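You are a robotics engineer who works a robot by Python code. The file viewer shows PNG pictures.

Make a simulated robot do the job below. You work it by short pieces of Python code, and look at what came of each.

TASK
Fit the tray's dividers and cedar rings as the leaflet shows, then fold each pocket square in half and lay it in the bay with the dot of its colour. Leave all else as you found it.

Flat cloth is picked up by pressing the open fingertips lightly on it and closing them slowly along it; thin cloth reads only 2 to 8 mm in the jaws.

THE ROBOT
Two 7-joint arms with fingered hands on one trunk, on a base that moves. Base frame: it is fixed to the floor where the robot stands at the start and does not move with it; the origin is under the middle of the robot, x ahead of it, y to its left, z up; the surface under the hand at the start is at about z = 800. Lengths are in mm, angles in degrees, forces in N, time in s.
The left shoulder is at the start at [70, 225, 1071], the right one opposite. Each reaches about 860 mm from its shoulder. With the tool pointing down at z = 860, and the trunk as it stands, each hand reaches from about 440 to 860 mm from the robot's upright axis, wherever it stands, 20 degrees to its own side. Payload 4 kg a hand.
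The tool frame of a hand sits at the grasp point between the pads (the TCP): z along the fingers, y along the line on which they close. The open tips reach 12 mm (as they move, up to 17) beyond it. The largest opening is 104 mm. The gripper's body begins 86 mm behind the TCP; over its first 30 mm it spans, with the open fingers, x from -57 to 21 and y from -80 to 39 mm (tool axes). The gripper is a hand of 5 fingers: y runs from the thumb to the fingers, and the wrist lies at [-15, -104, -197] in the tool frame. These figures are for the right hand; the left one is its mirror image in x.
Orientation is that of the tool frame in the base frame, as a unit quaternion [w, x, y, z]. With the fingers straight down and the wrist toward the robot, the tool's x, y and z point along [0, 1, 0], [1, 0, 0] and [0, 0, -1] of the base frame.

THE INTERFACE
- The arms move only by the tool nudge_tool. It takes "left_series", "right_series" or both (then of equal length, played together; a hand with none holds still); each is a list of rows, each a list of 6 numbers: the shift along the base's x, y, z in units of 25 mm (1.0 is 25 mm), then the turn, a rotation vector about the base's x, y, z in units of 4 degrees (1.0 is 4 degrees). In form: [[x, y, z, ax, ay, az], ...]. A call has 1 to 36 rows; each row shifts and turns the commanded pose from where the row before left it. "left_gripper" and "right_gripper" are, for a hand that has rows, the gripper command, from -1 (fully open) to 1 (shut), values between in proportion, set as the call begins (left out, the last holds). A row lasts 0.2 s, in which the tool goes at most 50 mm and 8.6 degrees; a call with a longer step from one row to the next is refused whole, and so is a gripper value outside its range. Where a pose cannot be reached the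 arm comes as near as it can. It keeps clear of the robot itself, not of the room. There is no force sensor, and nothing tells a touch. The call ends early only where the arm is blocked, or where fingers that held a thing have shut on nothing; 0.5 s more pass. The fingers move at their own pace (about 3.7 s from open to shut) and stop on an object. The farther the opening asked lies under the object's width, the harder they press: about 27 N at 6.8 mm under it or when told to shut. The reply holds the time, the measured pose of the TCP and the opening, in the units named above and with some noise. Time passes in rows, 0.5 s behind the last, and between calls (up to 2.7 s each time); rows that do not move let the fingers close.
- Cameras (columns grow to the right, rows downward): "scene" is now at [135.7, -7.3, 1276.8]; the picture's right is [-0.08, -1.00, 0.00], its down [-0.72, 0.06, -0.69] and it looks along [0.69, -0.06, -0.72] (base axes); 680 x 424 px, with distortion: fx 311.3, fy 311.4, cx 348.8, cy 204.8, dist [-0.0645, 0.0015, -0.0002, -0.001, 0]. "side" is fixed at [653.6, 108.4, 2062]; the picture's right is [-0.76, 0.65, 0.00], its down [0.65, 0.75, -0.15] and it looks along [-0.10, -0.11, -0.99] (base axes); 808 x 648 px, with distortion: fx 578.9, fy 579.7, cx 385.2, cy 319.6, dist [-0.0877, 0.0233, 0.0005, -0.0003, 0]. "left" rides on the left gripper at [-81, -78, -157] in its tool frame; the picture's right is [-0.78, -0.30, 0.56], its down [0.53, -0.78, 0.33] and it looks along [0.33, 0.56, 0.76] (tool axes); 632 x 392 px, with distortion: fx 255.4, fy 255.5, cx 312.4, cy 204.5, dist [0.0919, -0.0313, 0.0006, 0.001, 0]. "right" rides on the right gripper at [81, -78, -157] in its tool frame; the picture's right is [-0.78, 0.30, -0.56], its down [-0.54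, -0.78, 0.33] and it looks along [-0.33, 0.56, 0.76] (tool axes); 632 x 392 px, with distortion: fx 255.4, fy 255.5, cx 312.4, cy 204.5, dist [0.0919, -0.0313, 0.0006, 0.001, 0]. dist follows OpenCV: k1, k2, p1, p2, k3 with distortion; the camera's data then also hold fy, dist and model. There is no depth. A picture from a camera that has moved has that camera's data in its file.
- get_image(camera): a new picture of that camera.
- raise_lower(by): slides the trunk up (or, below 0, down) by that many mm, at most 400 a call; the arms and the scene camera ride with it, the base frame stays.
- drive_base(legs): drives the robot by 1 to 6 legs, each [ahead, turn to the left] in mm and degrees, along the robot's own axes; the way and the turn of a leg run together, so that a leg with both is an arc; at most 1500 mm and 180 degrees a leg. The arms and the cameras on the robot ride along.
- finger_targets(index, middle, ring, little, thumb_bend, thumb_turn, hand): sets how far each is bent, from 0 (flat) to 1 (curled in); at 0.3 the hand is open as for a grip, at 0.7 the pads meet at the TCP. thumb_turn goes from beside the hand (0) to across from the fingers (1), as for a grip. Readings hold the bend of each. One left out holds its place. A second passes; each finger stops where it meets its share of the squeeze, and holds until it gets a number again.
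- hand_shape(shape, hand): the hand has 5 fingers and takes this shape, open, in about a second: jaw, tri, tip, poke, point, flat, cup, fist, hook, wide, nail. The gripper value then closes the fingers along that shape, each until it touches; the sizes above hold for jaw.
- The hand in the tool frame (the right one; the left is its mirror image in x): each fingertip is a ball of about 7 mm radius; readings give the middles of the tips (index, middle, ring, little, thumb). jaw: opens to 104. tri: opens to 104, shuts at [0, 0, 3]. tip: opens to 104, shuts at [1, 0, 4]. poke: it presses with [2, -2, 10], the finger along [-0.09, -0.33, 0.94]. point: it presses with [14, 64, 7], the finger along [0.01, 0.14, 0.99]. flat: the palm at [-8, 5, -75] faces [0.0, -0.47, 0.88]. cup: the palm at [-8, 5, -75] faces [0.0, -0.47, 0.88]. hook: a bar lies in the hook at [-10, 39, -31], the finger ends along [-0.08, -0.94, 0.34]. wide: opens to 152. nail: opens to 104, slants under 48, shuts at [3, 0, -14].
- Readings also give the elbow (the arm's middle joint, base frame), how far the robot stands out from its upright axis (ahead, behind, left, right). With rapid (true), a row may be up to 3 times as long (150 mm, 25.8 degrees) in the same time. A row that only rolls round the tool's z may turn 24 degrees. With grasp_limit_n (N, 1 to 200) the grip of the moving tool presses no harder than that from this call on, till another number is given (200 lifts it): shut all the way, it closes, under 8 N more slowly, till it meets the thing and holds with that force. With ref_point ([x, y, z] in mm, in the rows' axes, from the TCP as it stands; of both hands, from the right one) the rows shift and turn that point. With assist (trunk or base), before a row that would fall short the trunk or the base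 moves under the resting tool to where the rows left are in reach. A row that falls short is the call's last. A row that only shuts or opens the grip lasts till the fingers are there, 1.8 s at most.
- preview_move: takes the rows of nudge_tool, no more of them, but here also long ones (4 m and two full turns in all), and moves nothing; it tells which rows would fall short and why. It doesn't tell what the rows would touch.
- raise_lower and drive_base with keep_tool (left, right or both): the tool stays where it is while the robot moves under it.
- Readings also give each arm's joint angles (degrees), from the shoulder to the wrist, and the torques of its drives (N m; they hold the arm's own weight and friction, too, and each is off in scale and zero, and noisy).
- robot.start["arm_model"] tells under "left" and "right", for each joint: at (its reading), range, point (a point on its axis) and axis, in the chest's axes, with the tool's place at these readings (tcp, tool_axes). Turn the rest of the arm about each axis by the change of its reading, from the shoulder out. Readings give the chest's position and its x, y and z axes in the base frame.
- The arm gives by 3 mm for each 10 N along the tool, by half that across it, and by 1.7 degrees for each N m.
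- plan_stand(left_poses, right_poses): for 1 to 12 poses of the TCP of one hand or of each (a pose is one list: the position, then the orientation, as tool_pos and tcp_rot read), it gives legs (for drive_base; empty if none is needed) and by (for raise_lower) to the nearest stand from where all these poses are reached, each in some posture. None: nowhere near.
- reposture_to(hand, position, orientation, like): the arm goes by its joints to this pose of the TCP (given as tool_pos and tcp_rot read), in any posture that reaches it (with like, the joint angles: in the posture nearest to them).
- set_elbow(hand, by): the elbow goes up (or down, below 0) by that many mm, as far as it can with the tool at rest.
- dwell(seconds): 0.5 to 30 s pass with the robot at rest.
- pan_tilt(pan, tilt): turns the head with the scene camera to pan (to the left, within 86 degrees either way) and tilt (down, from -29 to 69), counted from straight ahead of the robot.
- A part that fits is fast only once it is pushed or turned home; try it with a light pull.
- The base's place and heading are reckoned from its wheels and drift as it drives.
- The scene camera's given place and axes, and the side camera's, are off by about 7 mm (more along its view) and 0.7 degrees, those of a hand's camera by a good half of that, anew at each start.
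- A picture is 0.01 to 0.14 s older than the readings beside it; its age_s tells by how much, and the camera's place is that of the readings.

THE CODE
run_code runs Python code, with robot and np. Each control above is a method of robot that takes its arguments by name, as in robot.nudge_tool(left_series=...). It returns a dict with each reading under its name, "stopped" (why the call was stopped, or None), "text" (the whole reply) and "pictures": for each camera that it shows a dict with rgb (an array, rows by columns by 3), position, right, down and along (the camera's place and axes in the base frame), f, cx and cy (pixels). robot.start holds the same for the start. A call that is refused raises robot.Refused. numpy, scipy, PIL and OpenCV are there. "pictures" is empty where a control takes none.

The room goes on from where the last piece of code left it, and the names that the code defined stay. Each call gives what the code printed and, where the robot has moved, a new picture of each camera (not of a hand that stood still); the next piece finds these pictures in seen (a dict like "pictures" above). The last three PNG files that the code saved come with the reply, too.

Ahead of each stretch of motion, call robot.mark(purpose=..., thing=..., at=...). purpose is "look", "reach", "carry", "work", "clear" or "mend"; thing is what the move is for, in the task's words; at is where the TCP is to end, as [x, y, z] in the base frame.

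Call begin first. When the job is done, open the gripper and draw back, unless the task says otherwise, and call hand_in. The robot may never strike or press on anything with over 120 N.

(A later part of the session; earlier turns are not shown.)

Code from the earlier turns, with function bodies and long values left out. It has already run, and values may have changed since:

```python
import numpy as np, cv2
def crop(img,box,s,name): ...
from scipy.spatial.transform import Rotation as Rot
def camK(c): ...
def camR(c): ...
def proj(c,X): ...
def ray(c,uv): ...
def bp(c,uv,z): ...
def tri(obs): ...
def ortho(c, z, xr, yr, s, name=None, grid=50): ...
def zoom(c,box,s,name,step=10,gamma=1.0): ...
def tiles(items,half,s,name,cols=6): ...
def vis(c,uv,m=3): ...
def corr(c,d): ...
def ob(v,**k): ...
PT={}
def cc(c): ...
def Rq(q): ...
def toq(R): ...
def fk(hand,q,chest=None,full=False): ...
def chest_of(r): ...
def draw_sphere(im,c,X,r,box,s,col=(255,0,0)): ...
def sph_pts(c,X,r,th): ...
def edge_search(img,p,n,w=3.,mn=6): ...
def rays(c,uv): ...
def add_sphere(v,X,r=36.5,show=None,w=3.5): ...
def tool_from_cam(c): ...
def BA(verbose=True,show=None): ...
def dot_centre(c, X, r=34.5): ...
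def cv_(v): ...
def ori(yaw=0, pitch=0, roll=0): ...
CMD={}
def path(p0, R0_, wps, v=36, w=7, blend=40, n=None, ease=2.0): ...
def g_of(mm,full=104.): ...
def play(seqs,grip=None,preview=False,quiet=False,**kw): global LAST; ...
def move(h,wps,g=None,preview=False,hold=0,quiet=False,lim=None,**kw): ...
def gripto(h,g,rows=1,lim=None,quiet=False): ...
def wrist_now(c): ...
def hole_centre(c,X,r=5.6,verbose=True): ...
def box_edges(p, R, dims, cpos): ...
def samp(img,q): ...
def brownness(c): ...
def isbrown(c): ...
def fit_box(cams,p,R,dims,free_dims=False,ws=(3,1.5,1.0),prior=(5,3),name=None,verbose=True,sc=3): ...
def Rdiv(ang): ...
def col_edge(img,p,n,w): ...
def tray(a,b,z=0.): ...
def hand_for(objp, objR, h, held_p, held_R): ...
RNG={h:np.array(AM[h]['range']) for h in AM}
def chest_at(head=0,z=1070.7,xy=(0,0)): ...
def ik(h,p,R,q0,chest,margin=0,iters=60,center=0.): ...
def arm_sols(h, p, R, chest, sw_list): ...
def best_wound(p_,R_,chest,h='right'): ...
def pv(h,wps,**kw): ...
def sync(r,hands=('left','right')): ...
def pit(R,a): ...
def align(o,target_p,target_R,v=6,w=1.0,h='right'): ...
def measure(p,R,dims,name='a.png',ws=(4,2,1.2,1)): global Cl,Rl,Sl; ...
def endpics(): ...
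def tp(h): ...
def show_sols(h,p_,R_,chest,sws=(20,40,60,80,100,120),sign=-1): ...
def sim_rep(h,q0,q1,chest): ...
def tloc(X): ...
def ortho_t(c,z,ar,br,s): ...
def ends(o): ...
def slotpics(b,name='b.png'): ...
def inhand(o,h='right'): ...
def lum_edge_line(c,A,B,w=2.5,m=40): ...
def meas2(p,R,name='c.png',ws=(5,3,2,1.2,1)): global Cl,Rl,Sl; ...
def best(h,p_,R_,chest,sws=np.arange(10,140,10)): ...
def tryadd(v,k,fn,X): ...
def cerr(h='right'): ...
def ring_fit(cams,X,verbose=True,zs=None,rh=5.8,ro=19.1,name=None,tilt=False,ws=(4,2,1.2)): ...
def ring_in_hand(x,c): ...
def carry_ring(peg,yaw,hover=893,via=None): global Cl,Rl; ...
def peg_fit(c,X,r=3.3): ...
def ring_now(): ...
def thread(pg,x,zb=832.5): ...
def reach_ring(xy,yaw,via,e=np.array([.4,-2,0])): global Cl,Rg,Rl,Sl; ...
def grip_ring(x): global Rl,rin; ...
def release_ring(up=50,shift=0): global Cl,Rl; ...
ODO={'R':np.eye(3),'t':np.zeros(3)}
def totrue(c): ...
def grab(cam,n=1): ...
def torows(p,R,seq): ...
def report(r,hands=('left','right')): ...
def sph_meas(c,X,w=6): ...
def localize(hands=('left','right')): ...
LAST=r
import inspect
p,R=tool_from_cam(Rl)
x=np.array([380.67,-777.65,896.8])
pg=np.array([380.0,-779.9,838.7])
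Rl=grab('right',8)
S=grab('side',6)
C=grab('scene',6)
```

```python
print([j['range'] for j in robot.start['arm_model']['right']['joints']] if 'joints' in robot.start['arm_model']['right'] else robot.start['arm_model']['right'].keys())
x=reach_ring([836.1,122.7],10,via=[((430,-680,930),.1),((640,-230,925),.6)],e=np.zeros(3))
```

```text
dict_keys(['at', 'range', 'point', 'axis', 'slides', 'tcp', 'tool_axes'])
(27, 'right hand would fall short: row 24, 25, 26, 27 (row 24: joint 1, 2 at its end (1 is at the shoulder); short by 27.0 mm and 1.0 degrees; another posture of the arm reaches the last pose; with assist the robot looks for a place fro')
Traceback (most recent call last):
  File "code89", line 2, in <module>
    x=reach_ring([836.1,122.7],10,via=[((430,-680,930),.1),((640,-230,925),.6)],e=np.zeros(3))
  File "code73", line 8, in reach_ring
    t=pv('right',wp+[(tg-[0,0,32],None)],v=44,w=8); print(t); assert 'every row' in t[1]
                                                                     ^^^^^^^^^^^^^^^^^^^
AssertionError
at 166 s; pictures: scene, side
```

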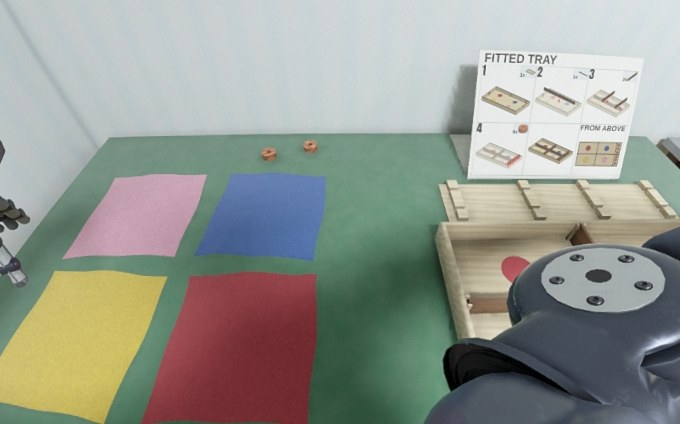

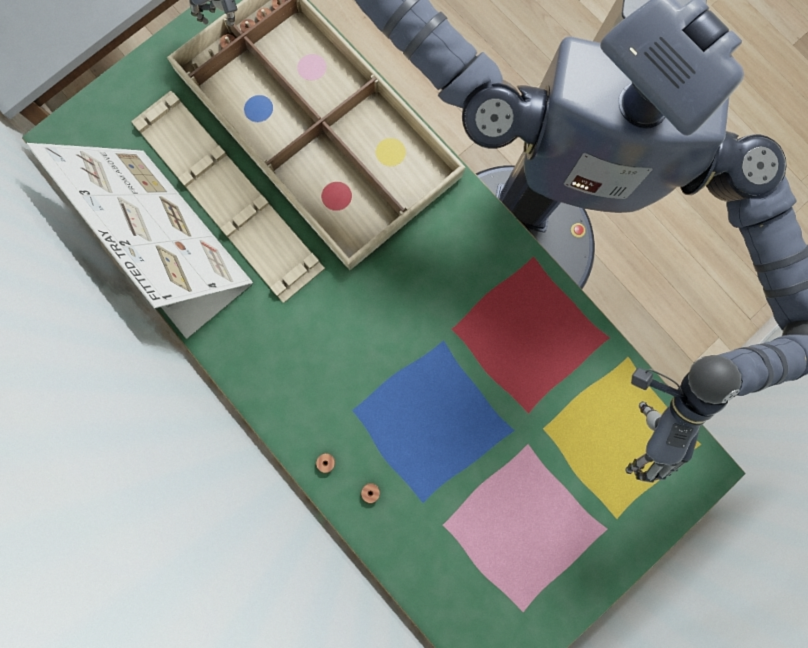

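```python
am=robot.start['arm_model']['right']; print(np.array(am['range']))
print({k:v for k,v in LAST.items() if k not in('pictures','text')})
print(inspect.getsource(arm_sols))
ch=chest_at(36.7,1140)
for p_,yw in (((382,-784,900),-46),((430,-680,930),-40),((640,-230,925),-12),((836,123,845),10)):
    print(p_,yw)
    for s in arm_sols('right',np.array(p_,float),ori(yw),ch,np.arange(-60,181,20)):
        if s[2]>0: print('   ',s[0],s[1].round(0),round(s[2]),s[3].round(0))
```

```text
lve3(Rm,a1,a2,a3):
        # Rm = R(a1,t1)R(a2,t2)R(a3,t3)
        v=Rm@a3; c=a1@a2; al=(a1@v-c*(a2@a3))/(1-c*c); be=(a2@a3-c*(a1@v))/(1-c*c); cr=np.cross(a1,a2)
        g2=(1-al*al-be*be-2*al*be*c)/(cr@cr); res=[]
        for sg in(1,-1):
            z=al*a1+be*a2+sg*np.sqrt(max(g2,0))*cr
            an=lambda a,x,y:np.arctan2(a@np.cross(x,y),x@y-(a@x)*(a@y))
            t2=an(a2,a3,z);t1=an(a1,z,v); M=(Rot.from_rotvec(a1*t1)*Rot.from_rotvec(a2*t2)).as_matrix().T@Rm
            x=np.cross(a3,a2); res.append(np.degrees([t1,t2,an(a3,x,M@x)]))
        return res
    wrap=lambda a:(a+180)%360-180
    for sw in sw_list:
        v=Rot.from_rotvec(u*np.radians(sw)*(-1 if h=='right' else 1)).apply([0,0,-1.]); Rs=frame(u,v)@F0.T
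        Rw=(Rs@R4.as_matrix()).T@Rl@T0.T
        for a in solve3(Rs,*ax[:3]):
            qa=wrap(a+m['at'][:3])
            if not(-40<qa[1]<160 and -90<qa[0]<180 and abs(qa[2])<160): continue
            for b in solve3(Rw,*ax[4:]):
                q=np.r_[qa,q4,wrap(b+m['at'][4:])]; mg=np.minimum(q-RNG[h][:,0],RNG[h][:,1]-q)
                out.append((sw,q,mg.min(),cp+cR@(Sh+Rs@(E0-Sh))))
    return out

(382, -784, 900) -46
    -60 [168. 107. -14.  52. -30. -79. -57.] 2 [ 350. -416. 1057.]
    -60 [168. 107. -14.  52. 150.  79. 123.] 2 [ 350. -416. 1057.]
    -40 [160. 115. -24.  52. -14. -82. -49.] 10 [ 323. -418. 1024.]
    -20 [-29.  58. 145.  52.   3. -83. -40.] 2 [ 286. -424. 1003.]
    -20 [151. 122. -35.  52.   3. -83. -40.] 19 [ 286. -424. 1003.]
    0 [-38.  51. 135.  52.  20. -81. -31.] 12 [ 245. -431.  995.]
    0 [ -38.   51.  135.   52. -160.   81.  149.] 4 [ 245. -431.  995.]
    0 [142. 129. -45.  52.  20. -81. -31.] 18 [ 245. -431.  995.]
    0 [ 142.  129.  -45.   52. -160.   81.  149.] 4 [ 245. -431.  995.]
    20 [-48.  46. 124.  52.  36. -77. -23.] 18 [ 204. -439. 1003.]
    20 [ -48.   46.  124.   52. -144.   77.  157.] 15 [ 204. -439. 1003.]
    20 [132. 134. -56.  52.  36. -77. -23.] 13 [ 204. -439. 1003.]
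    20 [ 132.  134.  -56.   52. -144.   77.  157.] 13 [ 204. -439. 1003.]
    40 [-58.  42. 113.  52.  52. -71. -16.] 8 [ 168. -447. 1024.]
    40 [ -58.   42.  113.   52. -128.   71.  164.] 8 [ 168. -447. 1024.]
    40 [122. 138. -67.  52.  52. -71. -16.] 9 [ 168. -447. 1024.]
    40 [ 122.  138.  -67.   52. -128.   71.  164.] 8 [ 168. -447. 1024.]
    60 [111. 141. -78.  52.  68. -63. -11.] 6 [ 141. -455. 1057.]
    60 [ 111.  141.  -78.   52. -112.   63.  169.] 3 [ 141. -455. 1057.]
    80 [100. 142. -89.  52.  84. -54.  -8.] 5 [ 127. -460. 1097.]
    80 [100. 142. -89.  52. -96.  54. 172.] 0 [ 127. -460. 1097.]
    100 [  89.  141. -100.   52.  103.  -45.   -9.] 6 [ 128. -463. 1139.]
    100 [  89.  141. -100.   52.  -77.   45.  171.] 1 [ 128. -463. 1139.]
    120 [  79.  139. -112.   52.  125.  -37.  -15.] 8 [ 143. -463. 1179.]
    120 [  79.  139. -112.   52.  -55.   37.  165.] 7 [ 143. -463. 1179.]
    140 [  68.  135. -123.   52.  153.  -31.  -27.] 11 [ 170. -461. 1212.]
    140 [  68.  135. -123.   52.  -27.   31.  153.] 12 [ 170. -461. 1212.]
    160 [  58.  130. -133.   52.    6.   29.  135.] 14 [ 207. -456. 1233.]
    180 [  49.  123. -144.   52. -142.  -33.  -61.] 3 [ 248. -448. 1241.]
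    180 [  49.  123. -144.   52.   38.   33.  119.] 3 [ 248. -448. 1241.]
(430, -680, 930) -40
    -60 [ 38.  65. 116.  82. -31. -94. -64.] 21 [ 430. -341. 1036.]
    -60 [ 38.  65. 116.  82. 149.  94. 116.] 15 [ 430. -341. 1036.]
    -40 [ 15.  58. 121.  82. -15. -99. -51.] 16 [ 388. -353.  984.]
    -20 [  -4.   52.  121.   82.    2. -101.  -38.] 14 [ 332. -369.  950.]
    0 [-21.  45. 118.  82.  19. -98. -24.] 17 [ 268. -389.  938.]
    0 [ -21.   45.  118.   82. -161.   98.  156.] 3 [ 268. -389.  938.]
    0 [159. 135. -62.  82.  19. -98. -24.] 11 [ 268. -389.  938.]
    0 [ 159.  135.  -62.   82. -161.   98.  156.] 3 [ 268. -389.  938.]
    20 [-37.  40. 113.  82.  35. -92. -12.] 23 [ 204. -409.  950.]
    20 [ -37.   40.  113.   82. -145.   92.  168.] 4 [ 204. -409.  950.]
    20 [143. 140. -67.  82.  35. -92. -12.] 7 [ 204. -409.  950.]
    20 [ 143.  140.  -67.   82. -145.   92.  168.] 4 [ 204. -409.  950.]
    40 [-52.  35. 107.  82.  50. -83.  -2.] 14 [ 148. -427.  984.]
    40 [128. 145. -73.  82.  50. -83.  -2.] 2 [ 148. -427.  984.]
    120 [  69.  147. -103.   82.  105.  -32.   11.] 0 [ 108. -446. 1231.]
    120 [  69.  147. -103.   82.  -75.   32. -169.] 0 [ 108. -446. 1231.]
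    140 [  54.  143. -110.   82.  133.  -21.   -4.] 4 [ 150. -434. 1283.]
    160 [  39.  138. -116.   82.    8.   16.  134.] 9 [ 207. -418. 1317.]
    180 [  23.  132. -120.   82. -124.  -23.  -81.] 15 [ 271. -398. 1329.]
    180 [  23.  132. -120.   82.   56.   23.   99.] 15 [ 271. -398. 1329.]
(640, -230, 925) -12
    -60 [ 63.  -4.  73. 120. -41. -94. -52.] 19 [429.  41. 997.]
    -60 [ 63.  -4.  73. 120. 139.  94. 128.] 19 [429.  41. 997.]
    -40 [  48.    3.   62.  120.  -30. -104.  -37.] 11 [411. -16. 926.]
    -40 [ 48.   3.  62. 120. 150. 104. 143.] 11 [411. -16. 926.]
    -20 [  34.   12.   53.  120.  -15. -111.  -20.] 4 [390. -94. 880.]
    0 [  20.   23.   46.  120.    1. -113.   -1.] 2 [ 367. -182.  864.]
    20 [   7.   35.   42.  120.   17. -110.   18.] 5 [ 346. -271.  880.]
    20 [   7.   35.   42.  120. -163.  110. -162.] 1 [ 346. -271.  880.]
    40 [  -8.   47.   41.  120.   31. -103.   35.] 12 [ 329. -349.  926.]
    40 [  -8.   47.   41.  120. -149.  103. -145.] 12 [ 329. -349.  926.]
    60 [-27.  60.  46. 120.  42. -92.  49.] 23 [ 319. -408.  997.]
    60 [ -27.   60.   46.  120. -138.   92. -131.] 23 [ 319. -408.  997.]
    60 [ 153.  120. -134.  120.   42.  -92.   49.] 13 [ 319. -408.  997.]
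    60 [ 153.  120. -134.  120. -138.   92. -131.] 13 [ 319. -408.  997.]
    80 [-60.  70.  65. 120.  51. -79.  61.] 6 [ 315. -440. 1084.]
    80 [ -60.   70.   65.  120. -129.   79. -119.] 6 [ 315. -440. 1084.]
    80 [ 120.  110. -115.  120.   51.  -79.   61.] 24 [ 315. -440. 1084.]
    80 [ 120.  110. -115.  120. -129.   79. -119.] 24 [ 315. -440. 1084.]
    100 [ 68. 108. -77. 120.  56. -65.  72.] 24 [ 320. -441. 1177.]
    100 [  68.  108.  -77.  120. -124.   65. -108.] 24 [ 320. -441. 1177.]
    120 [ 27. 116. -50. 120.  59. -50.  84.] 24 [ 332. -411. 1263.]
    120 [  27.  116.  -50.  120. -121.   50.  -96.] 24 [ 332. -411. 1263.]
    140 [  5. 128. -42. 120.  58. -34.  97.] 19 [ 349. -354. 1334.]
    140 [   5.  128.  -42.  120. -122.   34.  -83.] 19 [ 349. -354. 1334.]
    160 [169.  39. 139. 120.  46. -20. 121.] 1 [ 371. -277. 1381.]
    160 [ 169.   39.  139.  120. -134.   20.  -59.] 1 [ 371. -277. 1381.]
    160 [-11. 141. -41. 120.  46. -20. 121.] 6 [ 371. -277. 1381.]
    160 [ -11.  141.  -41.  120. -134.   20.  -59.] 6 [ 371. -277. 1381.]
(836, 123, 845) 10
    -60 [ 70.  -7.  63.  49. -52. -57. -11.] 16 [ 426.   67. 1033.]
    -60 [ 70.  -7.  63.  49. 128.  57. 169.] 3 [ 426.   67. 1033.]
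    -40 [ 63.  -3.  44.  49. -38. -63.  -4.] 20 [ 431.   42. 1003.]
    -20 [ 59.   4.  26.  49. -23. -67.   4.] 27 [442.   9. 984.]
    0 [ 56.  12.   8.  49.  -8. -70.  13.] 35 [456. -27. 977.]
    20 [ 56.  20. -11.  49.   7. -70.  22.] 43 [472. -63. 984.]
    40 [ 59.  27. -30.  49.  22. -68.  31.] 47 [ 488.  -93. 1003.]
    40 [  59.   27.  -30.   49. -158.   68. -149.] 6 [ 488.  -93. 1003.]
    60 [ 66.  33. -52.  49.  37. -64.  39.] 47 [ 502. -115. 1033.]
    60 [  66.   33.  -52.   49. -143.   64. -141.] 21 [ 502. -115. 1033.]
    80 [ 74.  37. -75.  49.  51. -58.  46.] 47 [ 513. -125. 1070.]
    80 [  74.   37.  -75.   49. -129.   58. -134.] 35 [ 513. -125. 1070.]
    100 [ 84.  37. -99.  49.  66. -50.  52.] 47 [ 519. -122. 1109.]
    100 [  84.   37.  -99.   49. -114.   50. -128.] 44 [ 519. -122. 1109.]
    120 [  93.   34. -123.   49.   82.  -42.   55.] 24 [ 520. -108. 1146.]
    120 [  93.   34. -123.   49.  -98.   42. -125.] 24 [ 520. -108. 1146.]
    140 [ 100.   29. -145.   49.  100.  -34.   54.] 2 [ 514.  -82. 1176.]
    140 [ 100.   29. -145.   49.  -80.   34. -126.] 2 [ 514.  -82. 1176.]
at 166 s; pictures: none, as the robot has not moved
```

```python
tg=np.array([836.1,122.7,845])
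for yaw in (10,25,-5):
  for via in ([((430,-680,930),-40),((640,-230,925),-12)],[((480,-680,925),-46),((680,-330,925),-46),((760,-100,915),-20)],[((450,-680,925),-20),((660,-260,925),10)],[((500,-700,915),-60),((660,-400,915),-60),((700,-200,915),-30)],[((480,-680,915),-10),((660,-400,915),20),((780,-120,900),30)]):
    wp=[(np.array(v_,float),ori(y_)) for v_,y_ in via]+[(tg+[0,0,40],ori(yaw)),(tg,None),(tg-[0,0,32],None)]
    print(yaw,via,pv('right',wp,v=44,w=8))
```

```text
10 [((430, -680, 930), -40), ((640, -230, 925), -12)] (27, 'right hand would fall short: row 24, 25, 26, 27 (row 24: joint 1, 2 at its end (1 is at the shoulder); short by 27.0 mm and 1.0 degrees; another posture of the arm reaches the last pose; with assist the robot looks for a place fro')
10 [((480, -680, 925), -46), ((680, -330, 925), -46), ((760, -100, 915), -20)] (28, 'right hand would fall short: row 25, 26, 27, 28 (row 25: joint 1, 2 at its end (1 is at the shoulder); short by 36.0 mm and 4.0 degrees; another posture of the arm reaches the last pose; with assist the robot looks for a place fro')
10 [((450, -680, 925), -20), ((660, -260, 925), 10)] (28, 'right hand would fall short: row 25, 26, 27, 28 (row 25: joint 1, 2 at its end (1 is at the shoulder); short by 28.0 mm and 0.0 degrees; another posture of the arm reaches the last pose; with assist the robot looks for a place fro')
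10 [((500, -700, 915), -60), ((660, -400, 915), -60), ((700, -200, 915), -30)] (28, 'right hand would fall short: row 12, 13, 14, 28 (row 12: joint 2, 7 at its end (1 is at the shoulder); short by 44.0 mm and 0.0 degrees; another posture of the arm reaches the last pose; with assist the robot looks for a place fro')
10 [((480, -680, 915), -10), ((660, -400, 915), 20), ((780, -120, 900), 30)] (29, 'right hand would fall short: row 24, 25, 26, 27 (row 24: joint 2, 7 at its end (1 is at the shoulder); short by 44.0 mm and 4.0 degrees; another posture of the arm reaches the last pose; with assist the robot looks for a place fro')
25 [((430, -680, 930), -40), ((640, -230, 925), -12)] (27, 'right hand would fall short: row 24, 25, 26, 27 (row 24: joint 1, 2 at its end (1 is at the shoulder); short by 20.0 mm and 2.0 degrees; another posture of the arm reaches the last pose; with assist the robot looks for a place fro')
25 [((480, -680, 925), -46), ((680, -330, 925), -46), ((760, -100, 915), -20)] (28, 'right hand would fall short: row 25, 26, 27, 28 (row 25: joint 1, 2 at its end (1 is at the shoulder); short by 26.0 mm and 5.0 degrees; another posture of the arm reaches the last pose; with assist the robot looks for a place fro')
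25 [((450, -680, 925), -20), ((660, -260, 925), 10)] (28, 'right hand would fall short: row 21, 22, 23, 24, 25 (row 21: joint 2, 7 at its end (1 is at the shoulder); short by 22.0 mm and 1.0 degrees; another posture of the arm reaches the last pose; with assist the robot looks for a place')
25 [((500, -700, 915), -60), ((660, -400, 915), -60), ((700, -200, 915), -30)] (28, 'right hand would fall short: row 12, 13, 14, 28 (row 12: joint 2, 7 at its end (1 is at the shoulder); short by 44.0 mm and 0.0 degrees; another posture of the arm reaches the last pose; with assist the robot looks for a place fro')
25 [((480, -680, 915), -10), ((660, -400, 915), 20), ((780, -120, 900), 30)] (29, 'right hand would fall short: row 25, 26, 28, 29 (row 25: joint 2, 7 at its end (1 is at the shoulder); short by 44.0 mm and 1.0 degrees; another posture of the arm reaches the last pose; with assist the robot looks for a place fro')
-5 [((430, -680, 930), -40), ((640, -230, 925), -12)] (27, 'right hand would fall short: row 24, 25, 26, 27 (row 24: joint 1, 2 at its end (1 is at the shoulder); short by 40.0 mm and 1.0 degrees; another posture of the arm reaches the last pose; with assist the robot looks for a place fro')
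-5 [((480, -680, 925), -46), ((680, -330, 925), -46), ((760, -100, 915), -20)] (28, 'right hand would fall short: row 24, 25, 26, 27, 28 (row 24: joint 1, 2 at its end (1 is at the shoulder); short by 9.0 mm and 0.0 degrees; another posture of the arm reaches the last pose; with assist the robot looks for a place ')
-5 [((450, -680, 925), -20), ((660, -260, 925), 10)] (28, 'right hand would fall short: row 25, 26, 27, 28 (row 25: joint 1, 2 at its end (1 is at the shoulder); short by 40.0 mm and 1.0 degrees; another posture of the arm reaches the last pose; with assist the robot looks for a place fro')
-5 [((500, -700, 915), -60), ((660, -400, 915), -60), ((700, -200, 915), -30)] (28, 'right hand would fall short: row 12, 13, 14, 27, 28 (row 12: joint 2, 7 at its end (1 is at the shoulder); short by 44.0 mm and 0.0 degrees; another posture of the arm reaches the last pose; with assist the robot looks for a place')
-5 [((480, -680, 915), -10), ((660, -400, 915), 20), ((780, -120, 900), 30)] (29, 'right hand would fall short: row 23, 24, 25, 26, 27 (row 23: joint 2, 7 at its end (1 is at the shoulder); short by 23.0 mm and 4.0 degrees; another posture of the arm reaches the last pose; with assist the robot looks for a place')
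at 166 s; pictures: scene, side
```

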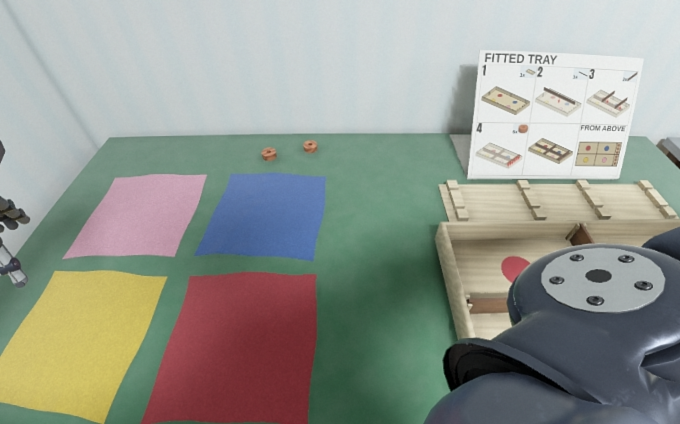

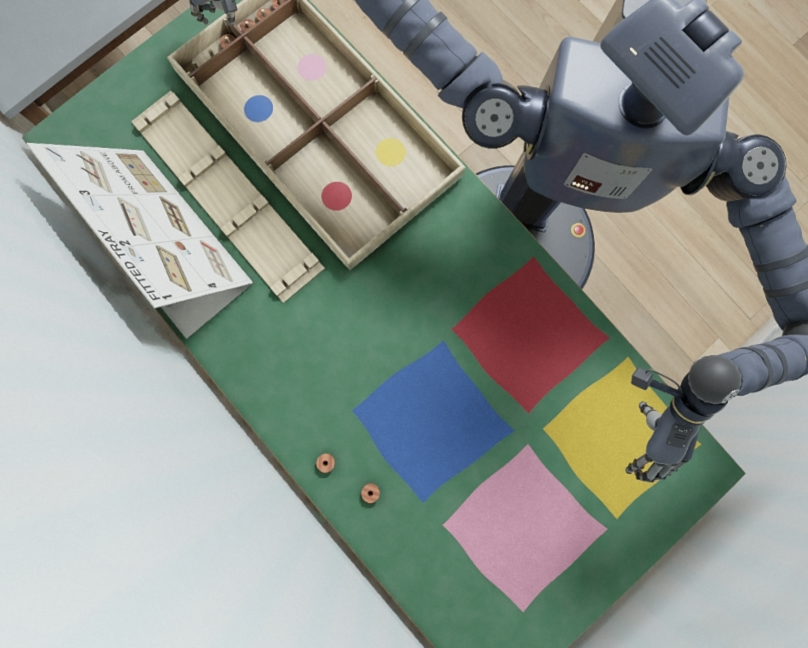

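```python
robot.mark(purpose='reach',thing='cedar ring',at=[836.,123.,815.])
wp=[((430,-680,935),ori(-40)),((620,-270,945),ori(-14)),((690,-120,950),ori(-5))]
print(pv('right',wp,v=44,w=8))
r=move('right',wp,v=44,w=8,g=g_of(56))
print({k:v for k,v in r.items() if k not in('pictures','text')})
```

```text
(19, 'every row is in reach')
right pos [ 689.8 -120.2  950.2] err [-0.2 -0.2  0.2] roterr [ 0.   0.2 -0.3] open 54.7 q [-22.2, 144.4, -19.7, 111.0, 74.7, -23.1, 98.5]
t 170.1 stopped None chest [-0.2, 0.0, 1139.2] base [-0.7, -3.2, 37.0]
{'stopped': None, 'clock': 170.1, 'left_tool_pos': [351.7, 464.8, 1017.9], 'left_tcp_rot': [0.0, 0.447, 0.895, -0.001], 'left_opening': 103.7, 'left_shape': 'jaw', 'left_bend': [0.3, 0.3, 0.3, 0.3, 0.3, 0.97], 'left_fingertips': [[-5.2, 58.0, 3.1], [11.6, 58.7, 2.8], [28.4, 60.9, 0.2], [43.2, 57.3, -18.5], [0.3, -58.4, 2.6]], 'left_joint angles': [74.3, 39.8, -55.9, 110.8, 52.7, -98.2, 56.2], 'left_joint torques': [14.92, -1.05, 6.44, 0.7, -0.83, 0.41, -0.1], 'left_elbow': [7.9, 535.0, 1079.0], 'right_tool_pos': [690.5, -116.6, 950.2], 'right_tcp_rot': [-0.001, 0.737, 0.676, -0.001], 'right_opening': 54.7, 'right_shape': 'tip', 'right_bend': [0.48, 0.93, 0.95, 0.96, 0.49, 1.0], 'right_fingertips': [[0.1, 35.6, 4.5], [-9.6, -3.9, -46.6], [-25.1, -7.8, -54.5], [-35.5, -7.8, -61.1], [-0.3, -35.9, 3.0]], 'right_joint angles': [-22.2, 144.4, -19.7, 111.0, 74.7, -23.1, 98.5], 'right_joint torques': [8.06, 9.28, 4.81, -3.52, -0.29, -0.14, 0.14], 'right_elbow': [403.0, -226.0, 1377.0], "right joints allow a turn about the tool's z of": [150.0, -360.0], 'trunk travel left (down, up)': [-635.0, 305.0], 'robot x, y, heading': [-0.7, -3.2, 37.0], 'stands out': [640.0, 270.0, 500.0, 570.0], 'chest position': [-0.2, 0.0, 1139.2], 'chest axes': [[0.8002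, 0.5998, -0.0002], [-0.5998, 0.8002, -0.0001], [0.0001, 0.0002, 1.0]], 'head pan, tilt': [-38.0, 48.0]}
at 170 s; pictures: scene, right, side
```

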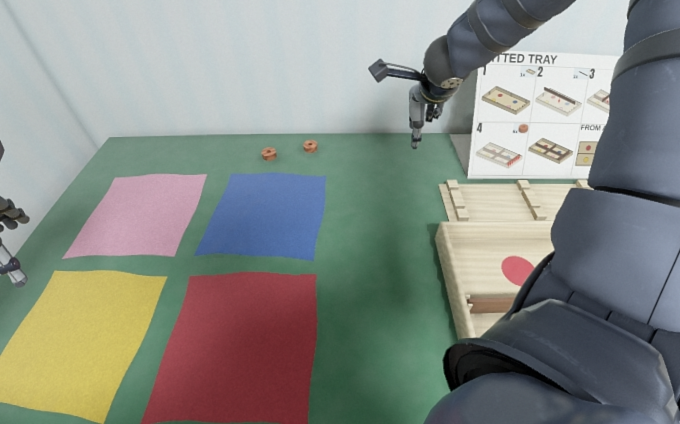

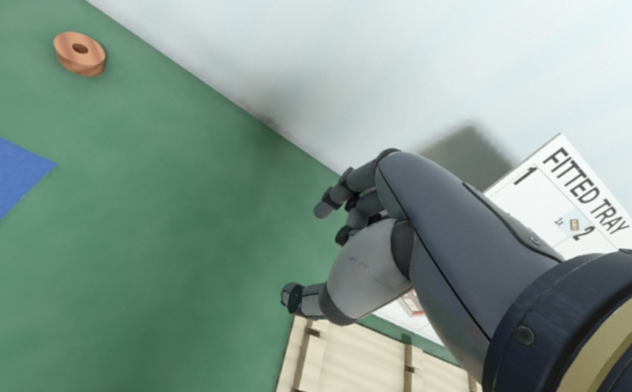

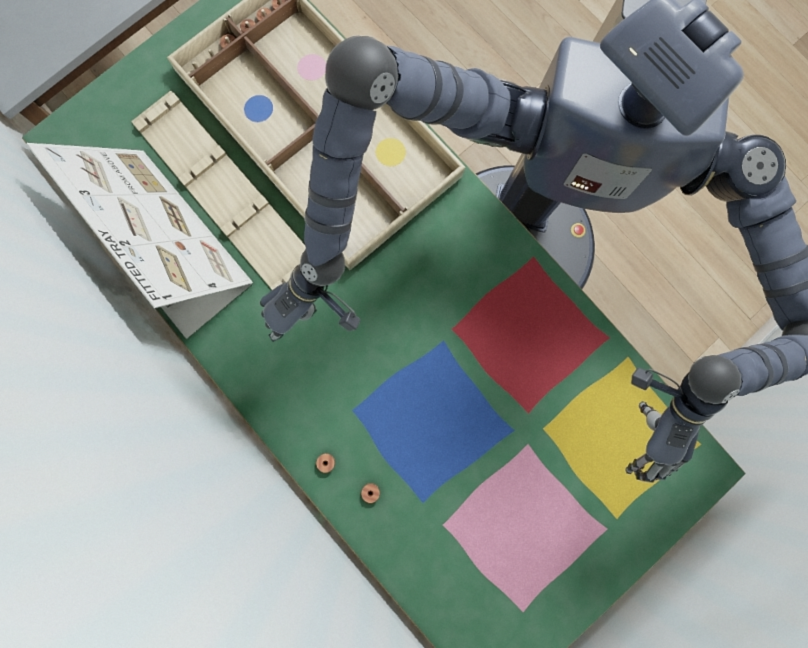

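```python
q0=np.array(LAST['right_joint angles']); ch=chest_at(36.7,1139.2,(0,-3))
print(fk('right',q0,ch)[0])
corn=np.array([[a,b,c] for a in(-58,24) for b in(-68,65) for c in(-129,10)]+[[95,-95,-170]])
def simq(h,q0,q1,ch,n=11):
    for t in np.linspace(0,1,n):
        P,Rt,pts,_=fk(h,q0+(q1-q0)*t,ch,True); B=P+corn@Rt.T
        print('  %.1f'%t,P.round(0),'tilt',round(np.degrees(np.arccos(-Rt[2,2]))),'box',B.min(0).round(0),B.max(0).round(0),'elbow',pts[3].round(0))
for p_ in ((815,110,910),(770,60,930)):
  for s in arm_sols('right',np.array(p_,float),ori(10),ch,[20,50,80]):
    if s[1][5]<0 and s[2]>10:
        print(p_,s[0],s[1].round(0)); simq('right',q0,s[1],ch,7)
```

```text
[ 690.48757043 -121.9684619   950.36722189]
(815, 110, 910) 20 [ 56.  22. -10.  62.   8. -83.  22.]
  0.0 [ 690. -122.  950.] tilt 0 box [ 605. -185.  940.] [ 758.  -19. 1121.] elbow [ 403. -230. 1377.]
  0.2 [ 757. -169.  987.] tilt 10 box [ 640. -236.  962.] [ 824.  -73. 1142.] elbow [ 394. -336. 1313.]
  0.3 [ 805. -212.  989.] tilt 17 box [ 675. -282.  956.] [ 872. -113. 1133.] elbow [ 394. -392. 1212.]
  0.5 [ 839. -220.  957.] tilt 19 box [ 710. -292.  922.] [ 907. -116. 1101.] elbow [ 411. -385. 1102.]
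  0.7 [ 858. -167.  911.] tilt 15 box [ 740. -240.  880.] [ 927.  -64. 1060.] elbow [ 440. -318. 1014.]
  0.8 [855. -48. 886.] tilt 7 box [ 746. -116.  865.] [ 922.   44. 1048.] elbow [ 468. -207.  972.]
code93:7: RuntimeWarning: invalid value encountered in arccos
  print('  %.1f'%t,P.round(0),'tilt',round(np.degrees(np.arccos(-Rt[2,2]))),'box',B.min(0).round(0),B.max(0).round(0),'elbow',pts[3].round(0))
Traceback (most recent call last):
  File "code93", line 11, in <module>
    print(p_,s[0],s[1].round(0)); simq('right',q0,s[1],ch,7)
                                  ~~~~^^^^^^^^^^^^^^^^^^^^^^
  File "code93", line 7, in simq
    print('  %.1f'%t,P.round(0),'tilt',round(np.degrees(np.arccos(-Rt[2,2]))),'box',B.min(0).round(0),B.max(0).round(0),'elbow',pts[3].round(0))
                                       ~~~~~^^^^^^^^^^^^^^^^^^^^^^^^^^^^^^^^^
ValueError: cannot convert float NaN to integer
at 170 s; pictures: none, as the robot has not moved
```

```python
for p_,yw in (((690,-120,950),-5),((720,-80,940),0),((740,-40,930),0),((690,-40,950),0)):
    print(p_,yw)
    for s in arm_sols('right',np.array(p_,float),ori(yw),ch,np.arange(20,171,15)):
        if s[1][5]<0: print('   ',s[0],s[1].round(0),round(s[2]),s[3].round(0))
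print(RNG['right'])
```

```text
(690, -120, 950) -5
    20 [  25.   35.   20.  111.   13. -111.   22.] 4 [ 412. -219.  906.]
    35 [  21.   46.   14.  111.   25. -107.   35.] 8 [ 414. -278.  937.]
    50 [  17.   58.    8.  111.   36. -101.   46.] 14 [ 415. -326.  981.]
    65 [ 15.  70.   0. 111.  45. -92.  56.] 23 [ 415. -362. 1037.]
    80 [ 22.  82. -15. 111.  52. -83.  64.] 32 [ 415. -382. 1100.]
    95 [ 153.   85. -155.  111.   59.  -72.   72.] -8 [ 413. -384. 1166.]
    95 [-27.  95.  25. 111.  59. -72.  72.] 33 [ 413. -384. 1166.]
    110 [-13. 107.   2. 111.  64. -61.  78.] 33 [ 411. -370. 1230.]
    125 [-14. 119.  -6. 111.  68. -50.  85.] 28 [ 409. -340. 1288.]
    140 [-17. 131. -12. 111.  72. -38.  91.] 16 [ 406. -295. 1337.]
    155 [-21. 142. -18. 111.  74. -25.  98.] 5 [ 403. -240. 1372.]
    170 [153.  26. 155. 111.  70. -13. 110.] -8 [ 400. -177. 1392.]
    170 [-27. 154. -25. 111.  70. -13. 110.] -7 [ 400. -177. 1392.]
(720, -80, 940) 0
    20 [  30.   33.   14.  104.   13. -106.   21.] 9 [ 426. -198.  914.]
    35 [  28.   45.    5.  104.   24. -102.   32.] 13 [ 432. -253.  943.]
    50 [ 28.  56.  -4. 104.  35. -96.  43.] 19 [ 437. -299.  985.]
    65 [ 32.  67. -18. 104.  44. -88.  52.] 27 [ 441. -332. 1037.]
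    80 [ 53.  77. -47. 104.  52. -79.  61.] 36 [ 443. -350. 1097.]
    95 [ 110.   79. -113.  104.   59.  -69.   68.] 34 [ 444. -353. 1159.]
    95 [-70. 101.  67. 104.  59. -69.  68.] -4 [ 444. -353. 1159.]
    110 [ 143.   71. -155.  104.   65.  -58.   74.] -8 [ 443. -340. 1220.]
    110 [-37. 109.  25. 104.  65. -58.  74.] 29 [ 443. -340. 1220.]
    125 [-29. 120.   8. 104.  70. -47.  80.] 27 [ 440. -311. 1275.]
    140 [-28. 131.  -2. 104.  75. -36.  85.] 16 [ 435. -269. 1321.]
    155 [-30. 143. -11. 104.  79. -24.  91.] 4 [ 430. -217. 1355.]
    170 [-33. 154. -19. 104.  81. -12.  98.] -7 [ 423. -158. 1373.]
(740, -40, 930) 0
    20 [  35.   31.    7.   97.    9. -102.   23.] 13 [ 436. -173.  920.]
    35 [ 35.  42.  -3.  97.  21. -99.  34.] 16 [ 447. -224.  948.]
    50 [ 37.  53. -15.  97.  32. -94.  45.] 21 [ 456. -267.  987.]
    65 [ 45.  63. -32.  97.  41. -87.  54.] 28 [ 464. -298. 1037.]
    80 [ 65.  70. -60.  97.  50. -79.  62.] 36 [ 468. -315. 1094.]
    95 [  98.   72. -103.   97.   58.  -69.   69.] 44 [ 470. -317. 1153.]
    95 [-82. 108.  77.  97.  58. -69.  69.] -16 [ 470. -317. 1153.]
    110 [ 125.   66. -138.   97.   64.  -59.   76.] 9 [ 469. -304. 1210.]
    110 [-55. 114.  42.  97.  64. -59.  76.] 11 [ 469. -304. 1210.]
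    125 [ 137.   57. -159.   97.   71.  -48.   81.] -12 [ 466. -277. 1263.]
    125 [-43. 123.  21.  97.  71. -48.  81.] 23 [ 466. -277. 1263.]
    140 [-38. 134.   7.  97.  77. -37.  86.] 13 [ 459. -238. 1306.]
    155 [-38. 144.  -3.  97.  83. -26.  90.] 3 [ 450. -189. 1338.]
    170 [-40. 155. -13.  97.  91. -14.  91.] -8 [ 440. -133. 1356.]
(690, -40, 950) 0
    20 [  32.   30.    9.  109.   10. -111.   25.] 4 [ 426. -177.  910.]
    35 [  31.   42.    0.  109.   22. -108.   38.] 7 [ 438. -233.  940.]
    50 [  33.   54.  -10.  109.   33. -102.   49.] 13 [ 447. -280.  984.]
    65 [ 40.  65. -26. 109.  43. -94.  59.] 21 [ 454. -315. 1039.]
    80 [ 63.  74. -56. 109.  51. -85.  68.] 30 [ 457. -334. 1100.]
    95 [ 109.   76. -111.  109.   58.  -75.   75.] 35 [ 456. -337. 1165.]
    95 [-71. 104.  69. 109.  58. -75.  75.] -5 [ 456. -337. 1165.]
    110 [ 139.   68. -148.  109.   64.  -64.   82.] -1 [ 452. -323. 1229.]
    110 [-41. 112.  32. 109.  64. -64.  82.] 25 [ 452. -323. 1229.]
    125 [-31. 123.  14. 109.  69. -52.  87.] 24 [ 444. -294. 1286.]
    140 [-29. 135.   2. 109.  73. -40.  93.] 12 [ 434. -252. 1334.]
    155 [-29. 147.  -6. 109.  77. -28.  99.] 0 [ 422. -199. 1369.]
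    170 [-32. 158. -15. 109.  79. -16. 106.] -11 [ 408. -138. 1388.]
[[ -66.  170.]
 [ -23.  147.]
 [-147.  147.]
 [   2.  144.]
 [-164.  164.]
 [-115.  115.]
 [-172.  172.]]
at 170 s; pictures: none, as the robot has not moved
```

```python
r=robot.set_elbow(hand='right',by=-370); LAST=r; print(r['stopped'],r['right_joint angles'],r['right_elbow'],r['right_tool_pos'],r['clock'])
print(r['text'][:300])
if r['right_joint angles'][1]<88:
    x=reach_ring([836.1,122.7],10,via=[],e=np.zeros(3))
```

```text
None [-38.5, 93.2, 38.7, 111.1, 58.2, -74.3, 69.5] [412.9, -383.0, 1152.0] [690.6, -117.1, 950.4] 172.5
clock: 172.5
left_tool_pos: [351.9, 464.5, 1017.9]
left_tcp_rot: [0.0, 0.447, 0.895, -0.001]
left_opening: 103.7
left_shape: jaw
left_bend: [0.3, 0.3, 0.3, 0.3, 0.3, 0.97]
left_fingertips: [[-5.2, 58.0, 3.1], [11.6, 58.7, 2.8], [28.4, 60.9, 0.2], [43.2, 57.3, -18.5], [0.3, -58.4, 2.6]]
left_joint an
at 173 s; pictures: scene, side
```

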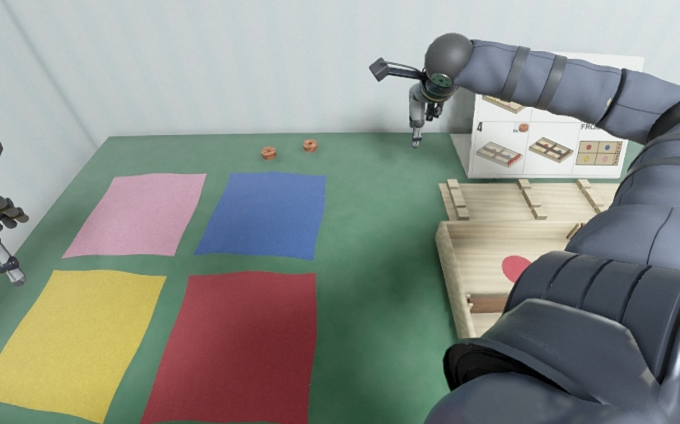

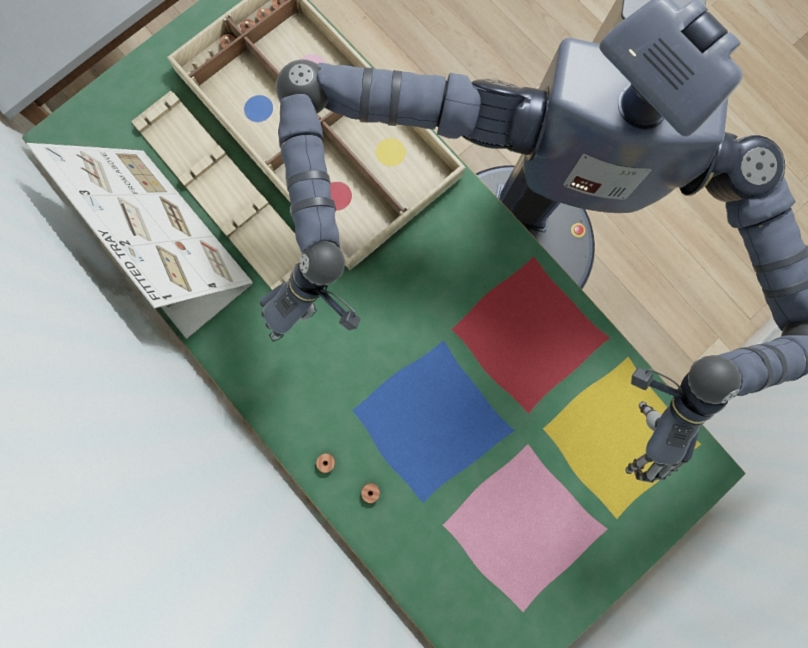

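```python
tg=np.array([836.1,122.7,845])
print(pv('right',[(tg+[0,0,40],ori(10)),(tg,None),(tg-[0,0,32],None)],v=44,w=8))
def simq(h,q0,q1,ch,n=11):
    for t in np.linspace(0,1,n):
        P,Rt,pts,_=fk(h,q0+(q1-q0)*t,ch,True); B=P+corn@Rt.T
        print('  %.1f'%t,P.round(0),'tilt',round(np.degrees(np.arccos(np.clip(-Rt[2,2],-1,1)))),'box',B.min(0).round(0),B.max(0).round(0),'elbow',pts[3].round(0))
q0=np.array(LAST['right_joint angles'])
for p_ in ((820,110,900),(780,70,920)):
  for s in arm_sols('right',np.array(p_,float),ori(10),ch,[20,45]):
    if s[1][5]<0 and s[2]>10:
        print(p_,s[0],s[1].round(0)); simq('right',q0,s[1],ch,7)
```

```text
(11, 'right hand would fall short: row 8, 9, 10, 11 (row 8: joint 1, 2 at its end (1 is at the shoulder); short by 29.0 mm and 1.0 degrees; another posture of the arm reaches the last pose; with assist the robot looks for a place from w')
(820, 110, 900) 20 [ 56.  22. -10.  60.   8. -81.  22.]
  0.0 [ 690. -122.  953.] tilt 0 box [ 604. -185.  943.] [ 757.  -20. 1123.] elbow [ 412. -387. 1154.]
  0.2 [ 739. -206.  955.] tilt 5 box [ 648. -282.  937.] [ 808.  -97. 1123.] elbow [ 387. -404. 1096.]
  0.3 [ 764. -249.  916.] tilt 7 box [ 670. -335.  897.] [ 834. -140. 1089.] elbow [ 381. -388. 1028.]
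  0.5 [ 783. -229.  862.] tilt 7 box [ 695. -320.  845.] [ 852. -128. 1043.] elbow [ 395. -339.  971.]
  0.7 [ 802. -147.  826.] tilt 8 box [ 722. -236.  805.] [ 875.  -56. 1012.] elbow [ 423. -263.  938.]
  0.8 [818. -24. 835.] tilt 7 box [740. -98. 816.] [ 892.   59. 1019.] elbow [ 454. -172.  942.]
  1.0 [820. 110. 900.] tilt 0 box [710.  41. 890.] [ 894.  187. 1070.] elbow [475. -77. 984.]
(820, 110, 900) 45 [ 61.  33. -34.  60.  27. -77.  34.]
  0.0 [ 690. -122.  953.] tilt 0 box [ 604. -185.  943.] [ 757.  -20. 1123.] elbow [ 412. -387. 1154.]
  0.2 [ 729. -193.  939.] tilt 3 box [ 646. -271.  925.] [ 798.  -87. 1113.] elbow [ 391. -402. 1104.]
  0.3 [ 751. -220.  895.] tilt 6 box [ 668. -309.  877.] [ 820. -119. 1077.] elbow [ 389. -390. 1046.]
  0.5 [ 769. -189.  846.] tilt 9 box [ 686. -282.  822.] [ 845.  -98. 1036.] elbow [ 406. -348.  997.]
  0.7 [ 788. -108.  820.] tilt 11 box [ 710. -197.  793.] [ 870.  -26. 1012.] elbow [ 436. -284.  970.]
  0.8 [807.   0. 835.] tilt 8 box [732. -72. 813.] [ 885.   78. 1023.] elbow [ 471. -206.  976.]
  1.0 [820. 110. 900.] tilt 0 box [710.  41. 890.] [ 894.  187. 1070.] elbow [ 497. -124. 1017.]
(780, 70, 920) 20 [ 48.  25.  -5.  78.  10. -91.  21.]
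  0.0 [ 690. -122.  953.] tilt 0 box [ 604. -185.  943.] [ 757.  -20. 1123.] elbow [ 412. -387. 1154.]
  0.2 [ 725. -194.  955.] tilt 4 box [ 638. -265.  939.] [ 794.  -83. 1120.] elbow [ 387. -404. 1099.]
  0.3 [ 742. -229.  926.] tilt 4 box [ 652. -306.  910.] [ 811. -117. 1095.] elbow [ 378. -393. 1035.]
  0.5 [ 754. -214.  886.] tilt 4 box [ 670. -295.  872.] [ 824. -107. 1061.] elbow [ 387. -352.  976.]
  0.7 [ 768. -149.  860.] tilt 4 box [ 690. -227.  844.] [ 839.  -51. 1039.] elbow [ 410. -285.  938.]
  0.8 [780. -47. 868.] tilt 4 box [ 695. -114.  851.] [ 851.   40. 1047.] elbow [ 438. -201.  929.]
  1.0 [780.  70. 920.] tilt 0 box [670.   1. 910.] [ 854.  147. 1090.] elbow [ 462. -111.  953.]
(780, 70, 920) 45 [ 53.  40. -27.  78.  28. -86.  36.]
  0.0 [ 690. -122.  953.] tilt 0 box [ 604. -185.  943.] [ 757.  -20. 1123.] elbow [ 412. -387. 1154.]
  0.2 [ 717. -180.  944.] tilt 2 box [ 636. -253.  931.] [ 786.  -73. 1115.] elbow [ 393. -402. 1110.]
  0.3 [ 732. -202.  914.] tilt 3 box [ 651. -282.  900.] [ 801.  -96. 1090.] elbow [ 388. -394. 1059.]
  0.5 [ 744. -179.  880.] tilt 6 box [ 664. -262.  861.] [ 818.  -81. 1062.] elbow [ 400. -363. 1012.]
  0.7 [ 759. -117.  861.] tilt 7 box [ 682. -196.  840.] [ 836.  -27. 1046.] elbow [ 425. -312.  981.]
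  0.8 [772. -28. 872.] tilt 6 box [690. -95. 853.] [ 846.   55. 1055.] elbow [ 457. -246.  974.]
  1.0 [780.  70. 920.] tilt 0 box [670.   1. 910.] [ 854.  147. 1090.] elbow [ 487. -174.  996.]
at 173 s; pictures: scene, side
```

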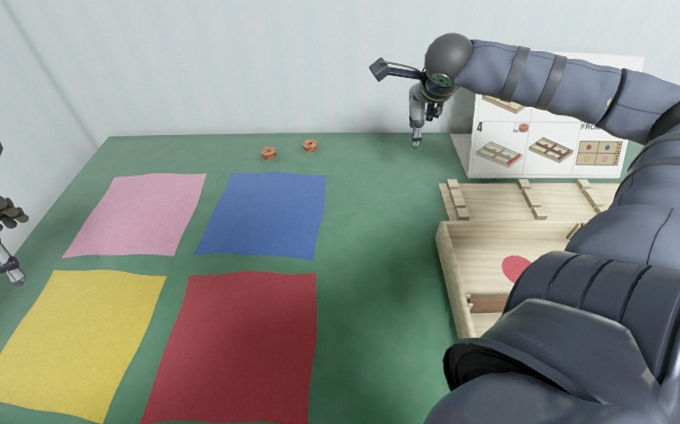

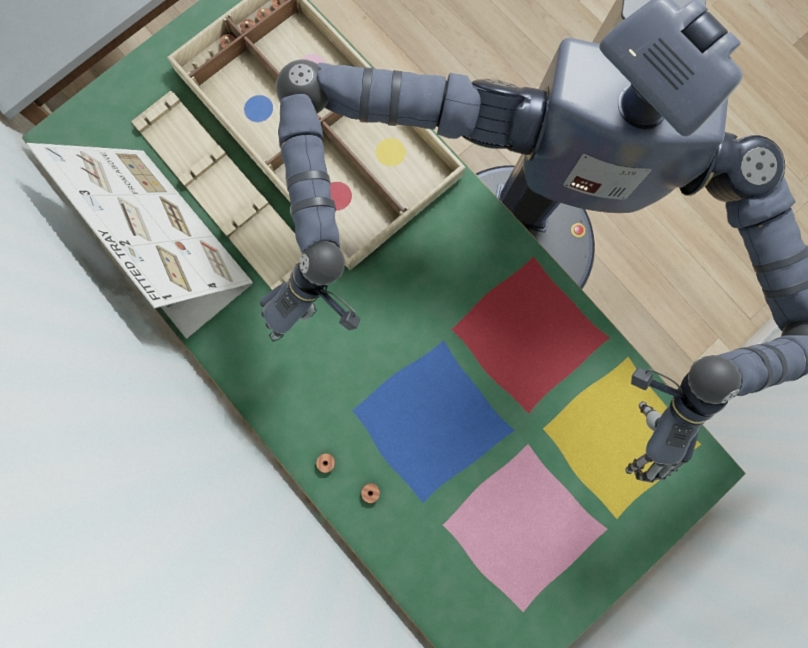

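```python
res=[]
for p_ in ((700,-90,960),(700,-40,960),(720,0,960),(740,40,960),(760,70,970),(690,20,960)):
  for s in arm_sols('right',np.array(p_,float),ori(5),ch,[35,50,65]):
    if s[1][5]<0 and s[2]>5 and s[1][1]<90:
        Bs=[];
        for t in np.linspace(0,1,15):
            P,Rt=fk('right',q0+(s[1]-q0)*t,ch); Bs.append(P+corn@Rt.T)
        B=np.concatenate(Bs); print(p_,s[0],s[1].round(0),B.min(0).round(0),B.max(0).round(0))
print(ODO)
```

```text
(700, -90, 960) 35 [  26.   47.   10.  108.   30. -104.   29.] [ 597. -259.  933.] [ 770.   -4. 1130.]
(700, -90, 960) 50 [ 24.  59.   2. 108.  40. -97.  39.] [ 597. -239.  937.] [ 770.   -4. 1130.]
(700, -90, 960) 65 [ 26.  70.  -9. 108.  49. -88.  48.] [ 597. -219.  940.] [ 770.   -4. 1130.]
(700, -40, 960) 35 [  33.   43.    0.  107.   26. -105.   33.] [ 597. -258.  917.] [ 771.   46. 1130.]
(700, -40, 960) 50 [ 34.  55. -10. 107.  37. -99.  44.] [ 597. -240.  920.] [ 770.   46. 1130.]
(700, -40, 960) 65 [ 42.  66. -26. 107.  46. -91.  53.] [ 597. -224.  922.] [ 770.   46. 1130.]
(720, 0, 960) 35 [  40.   40.   -7.  100.   23. -104.   34.] [ 604. -266.  900.] [ 791.   86. 1130.]
(720, 0, 960) 50 [ 44.  51. -20. 100.  34. -98.  45.] [ 604. -250.  902.] [ 790.   86. 1130.]
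(720, 0, 960) 65 [ 54.  61. -38. 100.  44. -90.  54.] [ 604. -235.  901.] [ 790.   86. 1130.]
(740, 40, 960) 35 [  47.   37.  -14.   92.   21. -101.   36.] [ 604. -277.  880.] [ 813.  126. 1130.]
(740, 40, 960) 50 [ 52.  47. -28.  92.  32. -96.  46.] [ 604. -262.  880.] [ 811.  126. 1130.]
(740, 40, 960) 65 [ 62.  55. -47.  92.  43. -89.  54.] [ 604. -247.  876.] [ 810.  126. 1130.]
(760, 70, 970) 35 [ 54.  34. -19.  84.  20. -99.  36.] [ 604. -288.  867.] [ 835.  156. 1140.]
(760, 70, 970) 50 [ 59.  43. -34.  84.  32. -94.  45.] [ 604. -273.  864.] [ 832.  156. 1140.]
(760, 70, 970) 65 [ 69.  50. -52.  84.  43. -88.  53.] [ 604. -259.  859.] [ 830.  156. 1140.]
(690, 20, 960) 35 [  40.   38.   -9.  105.   22. -108.   38.] [ 587. -260.  893.] [ 771.  106. 1130.]
(690, 20, 960) 50 [  44.   50.  -21.  105.   33. -102.   49.] [ 587. -244.  896.] [ 770.  106. 1130.]
(690, 20, 960) 65 [ 54.  60. -39. 105.  43. -94.  59.] [ 587. -230.  897.] [ 768.  106. 1130.]
{'R': array([[ 0.99998204,  0.0059938 ,  0.        ],
       [-0.0059938 ,  0.99998204,  0.        ],
       [ 0.        ,  0.        ,  1.        ]]), 't': array([0.02728778, 0.54256289, 0.        ])}
at 173 s; pictures: none, as the robot has not moved
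```

```python
def told(p,R):
    q=(Rot.from_matrix(ODO['R'].T)*R).as_quat(); return (ODO['R'].T@(np.array(p,float)-ODO['t'])).tolist(),[q[3],q[0],q[1],q[2]]
P_,Q_=told((700,-40,960),ori(5))
r=robot.reposture_to(hand='right',position=P_,orientation=Q_,like=[34,55,-10,107,37,-99,44]); LAST=r
print(r['stopped'],r['right_joint angles'],r['right_elbow'],r['right_tool_pos'],r['clock'])
CMD['right']=[np.array([700,-40,960.]),ori(5)]; print(cerr())
x=reach_ring([836.1,122.7],10,via=[],e=np.zeros(3))
```

```text
None [34.8, 55.0, -10.1, 106.5, 36.9, -99.5, 43.4] [452.0, -278.0, 991.0] [700.2, -36.2, 959.5] 175.4
[ 0.31114966  0.07370096 -0.82424152]
(9, 'every row is in reach')
right pos [836.8 123.  845.1] err [-0.6  0.7  0.1] roterr [0.2 0.  0. ] open 54.7 q [59.5, 26.4, -28.6, 48.5, 20.7, -68.0, 30.0]
t 177.7 stopped None chest [-0.2, 0.2, 1137.4] base [-0.7, -3.2, 37.0]
ring [835.81 122.46 816.4    0.     0.  ] [('right', 5.8, 48, -0.5), ('right', 19.1, 40, -0.1)]
at 178 s; pictures: scene, right, side, a.png
```

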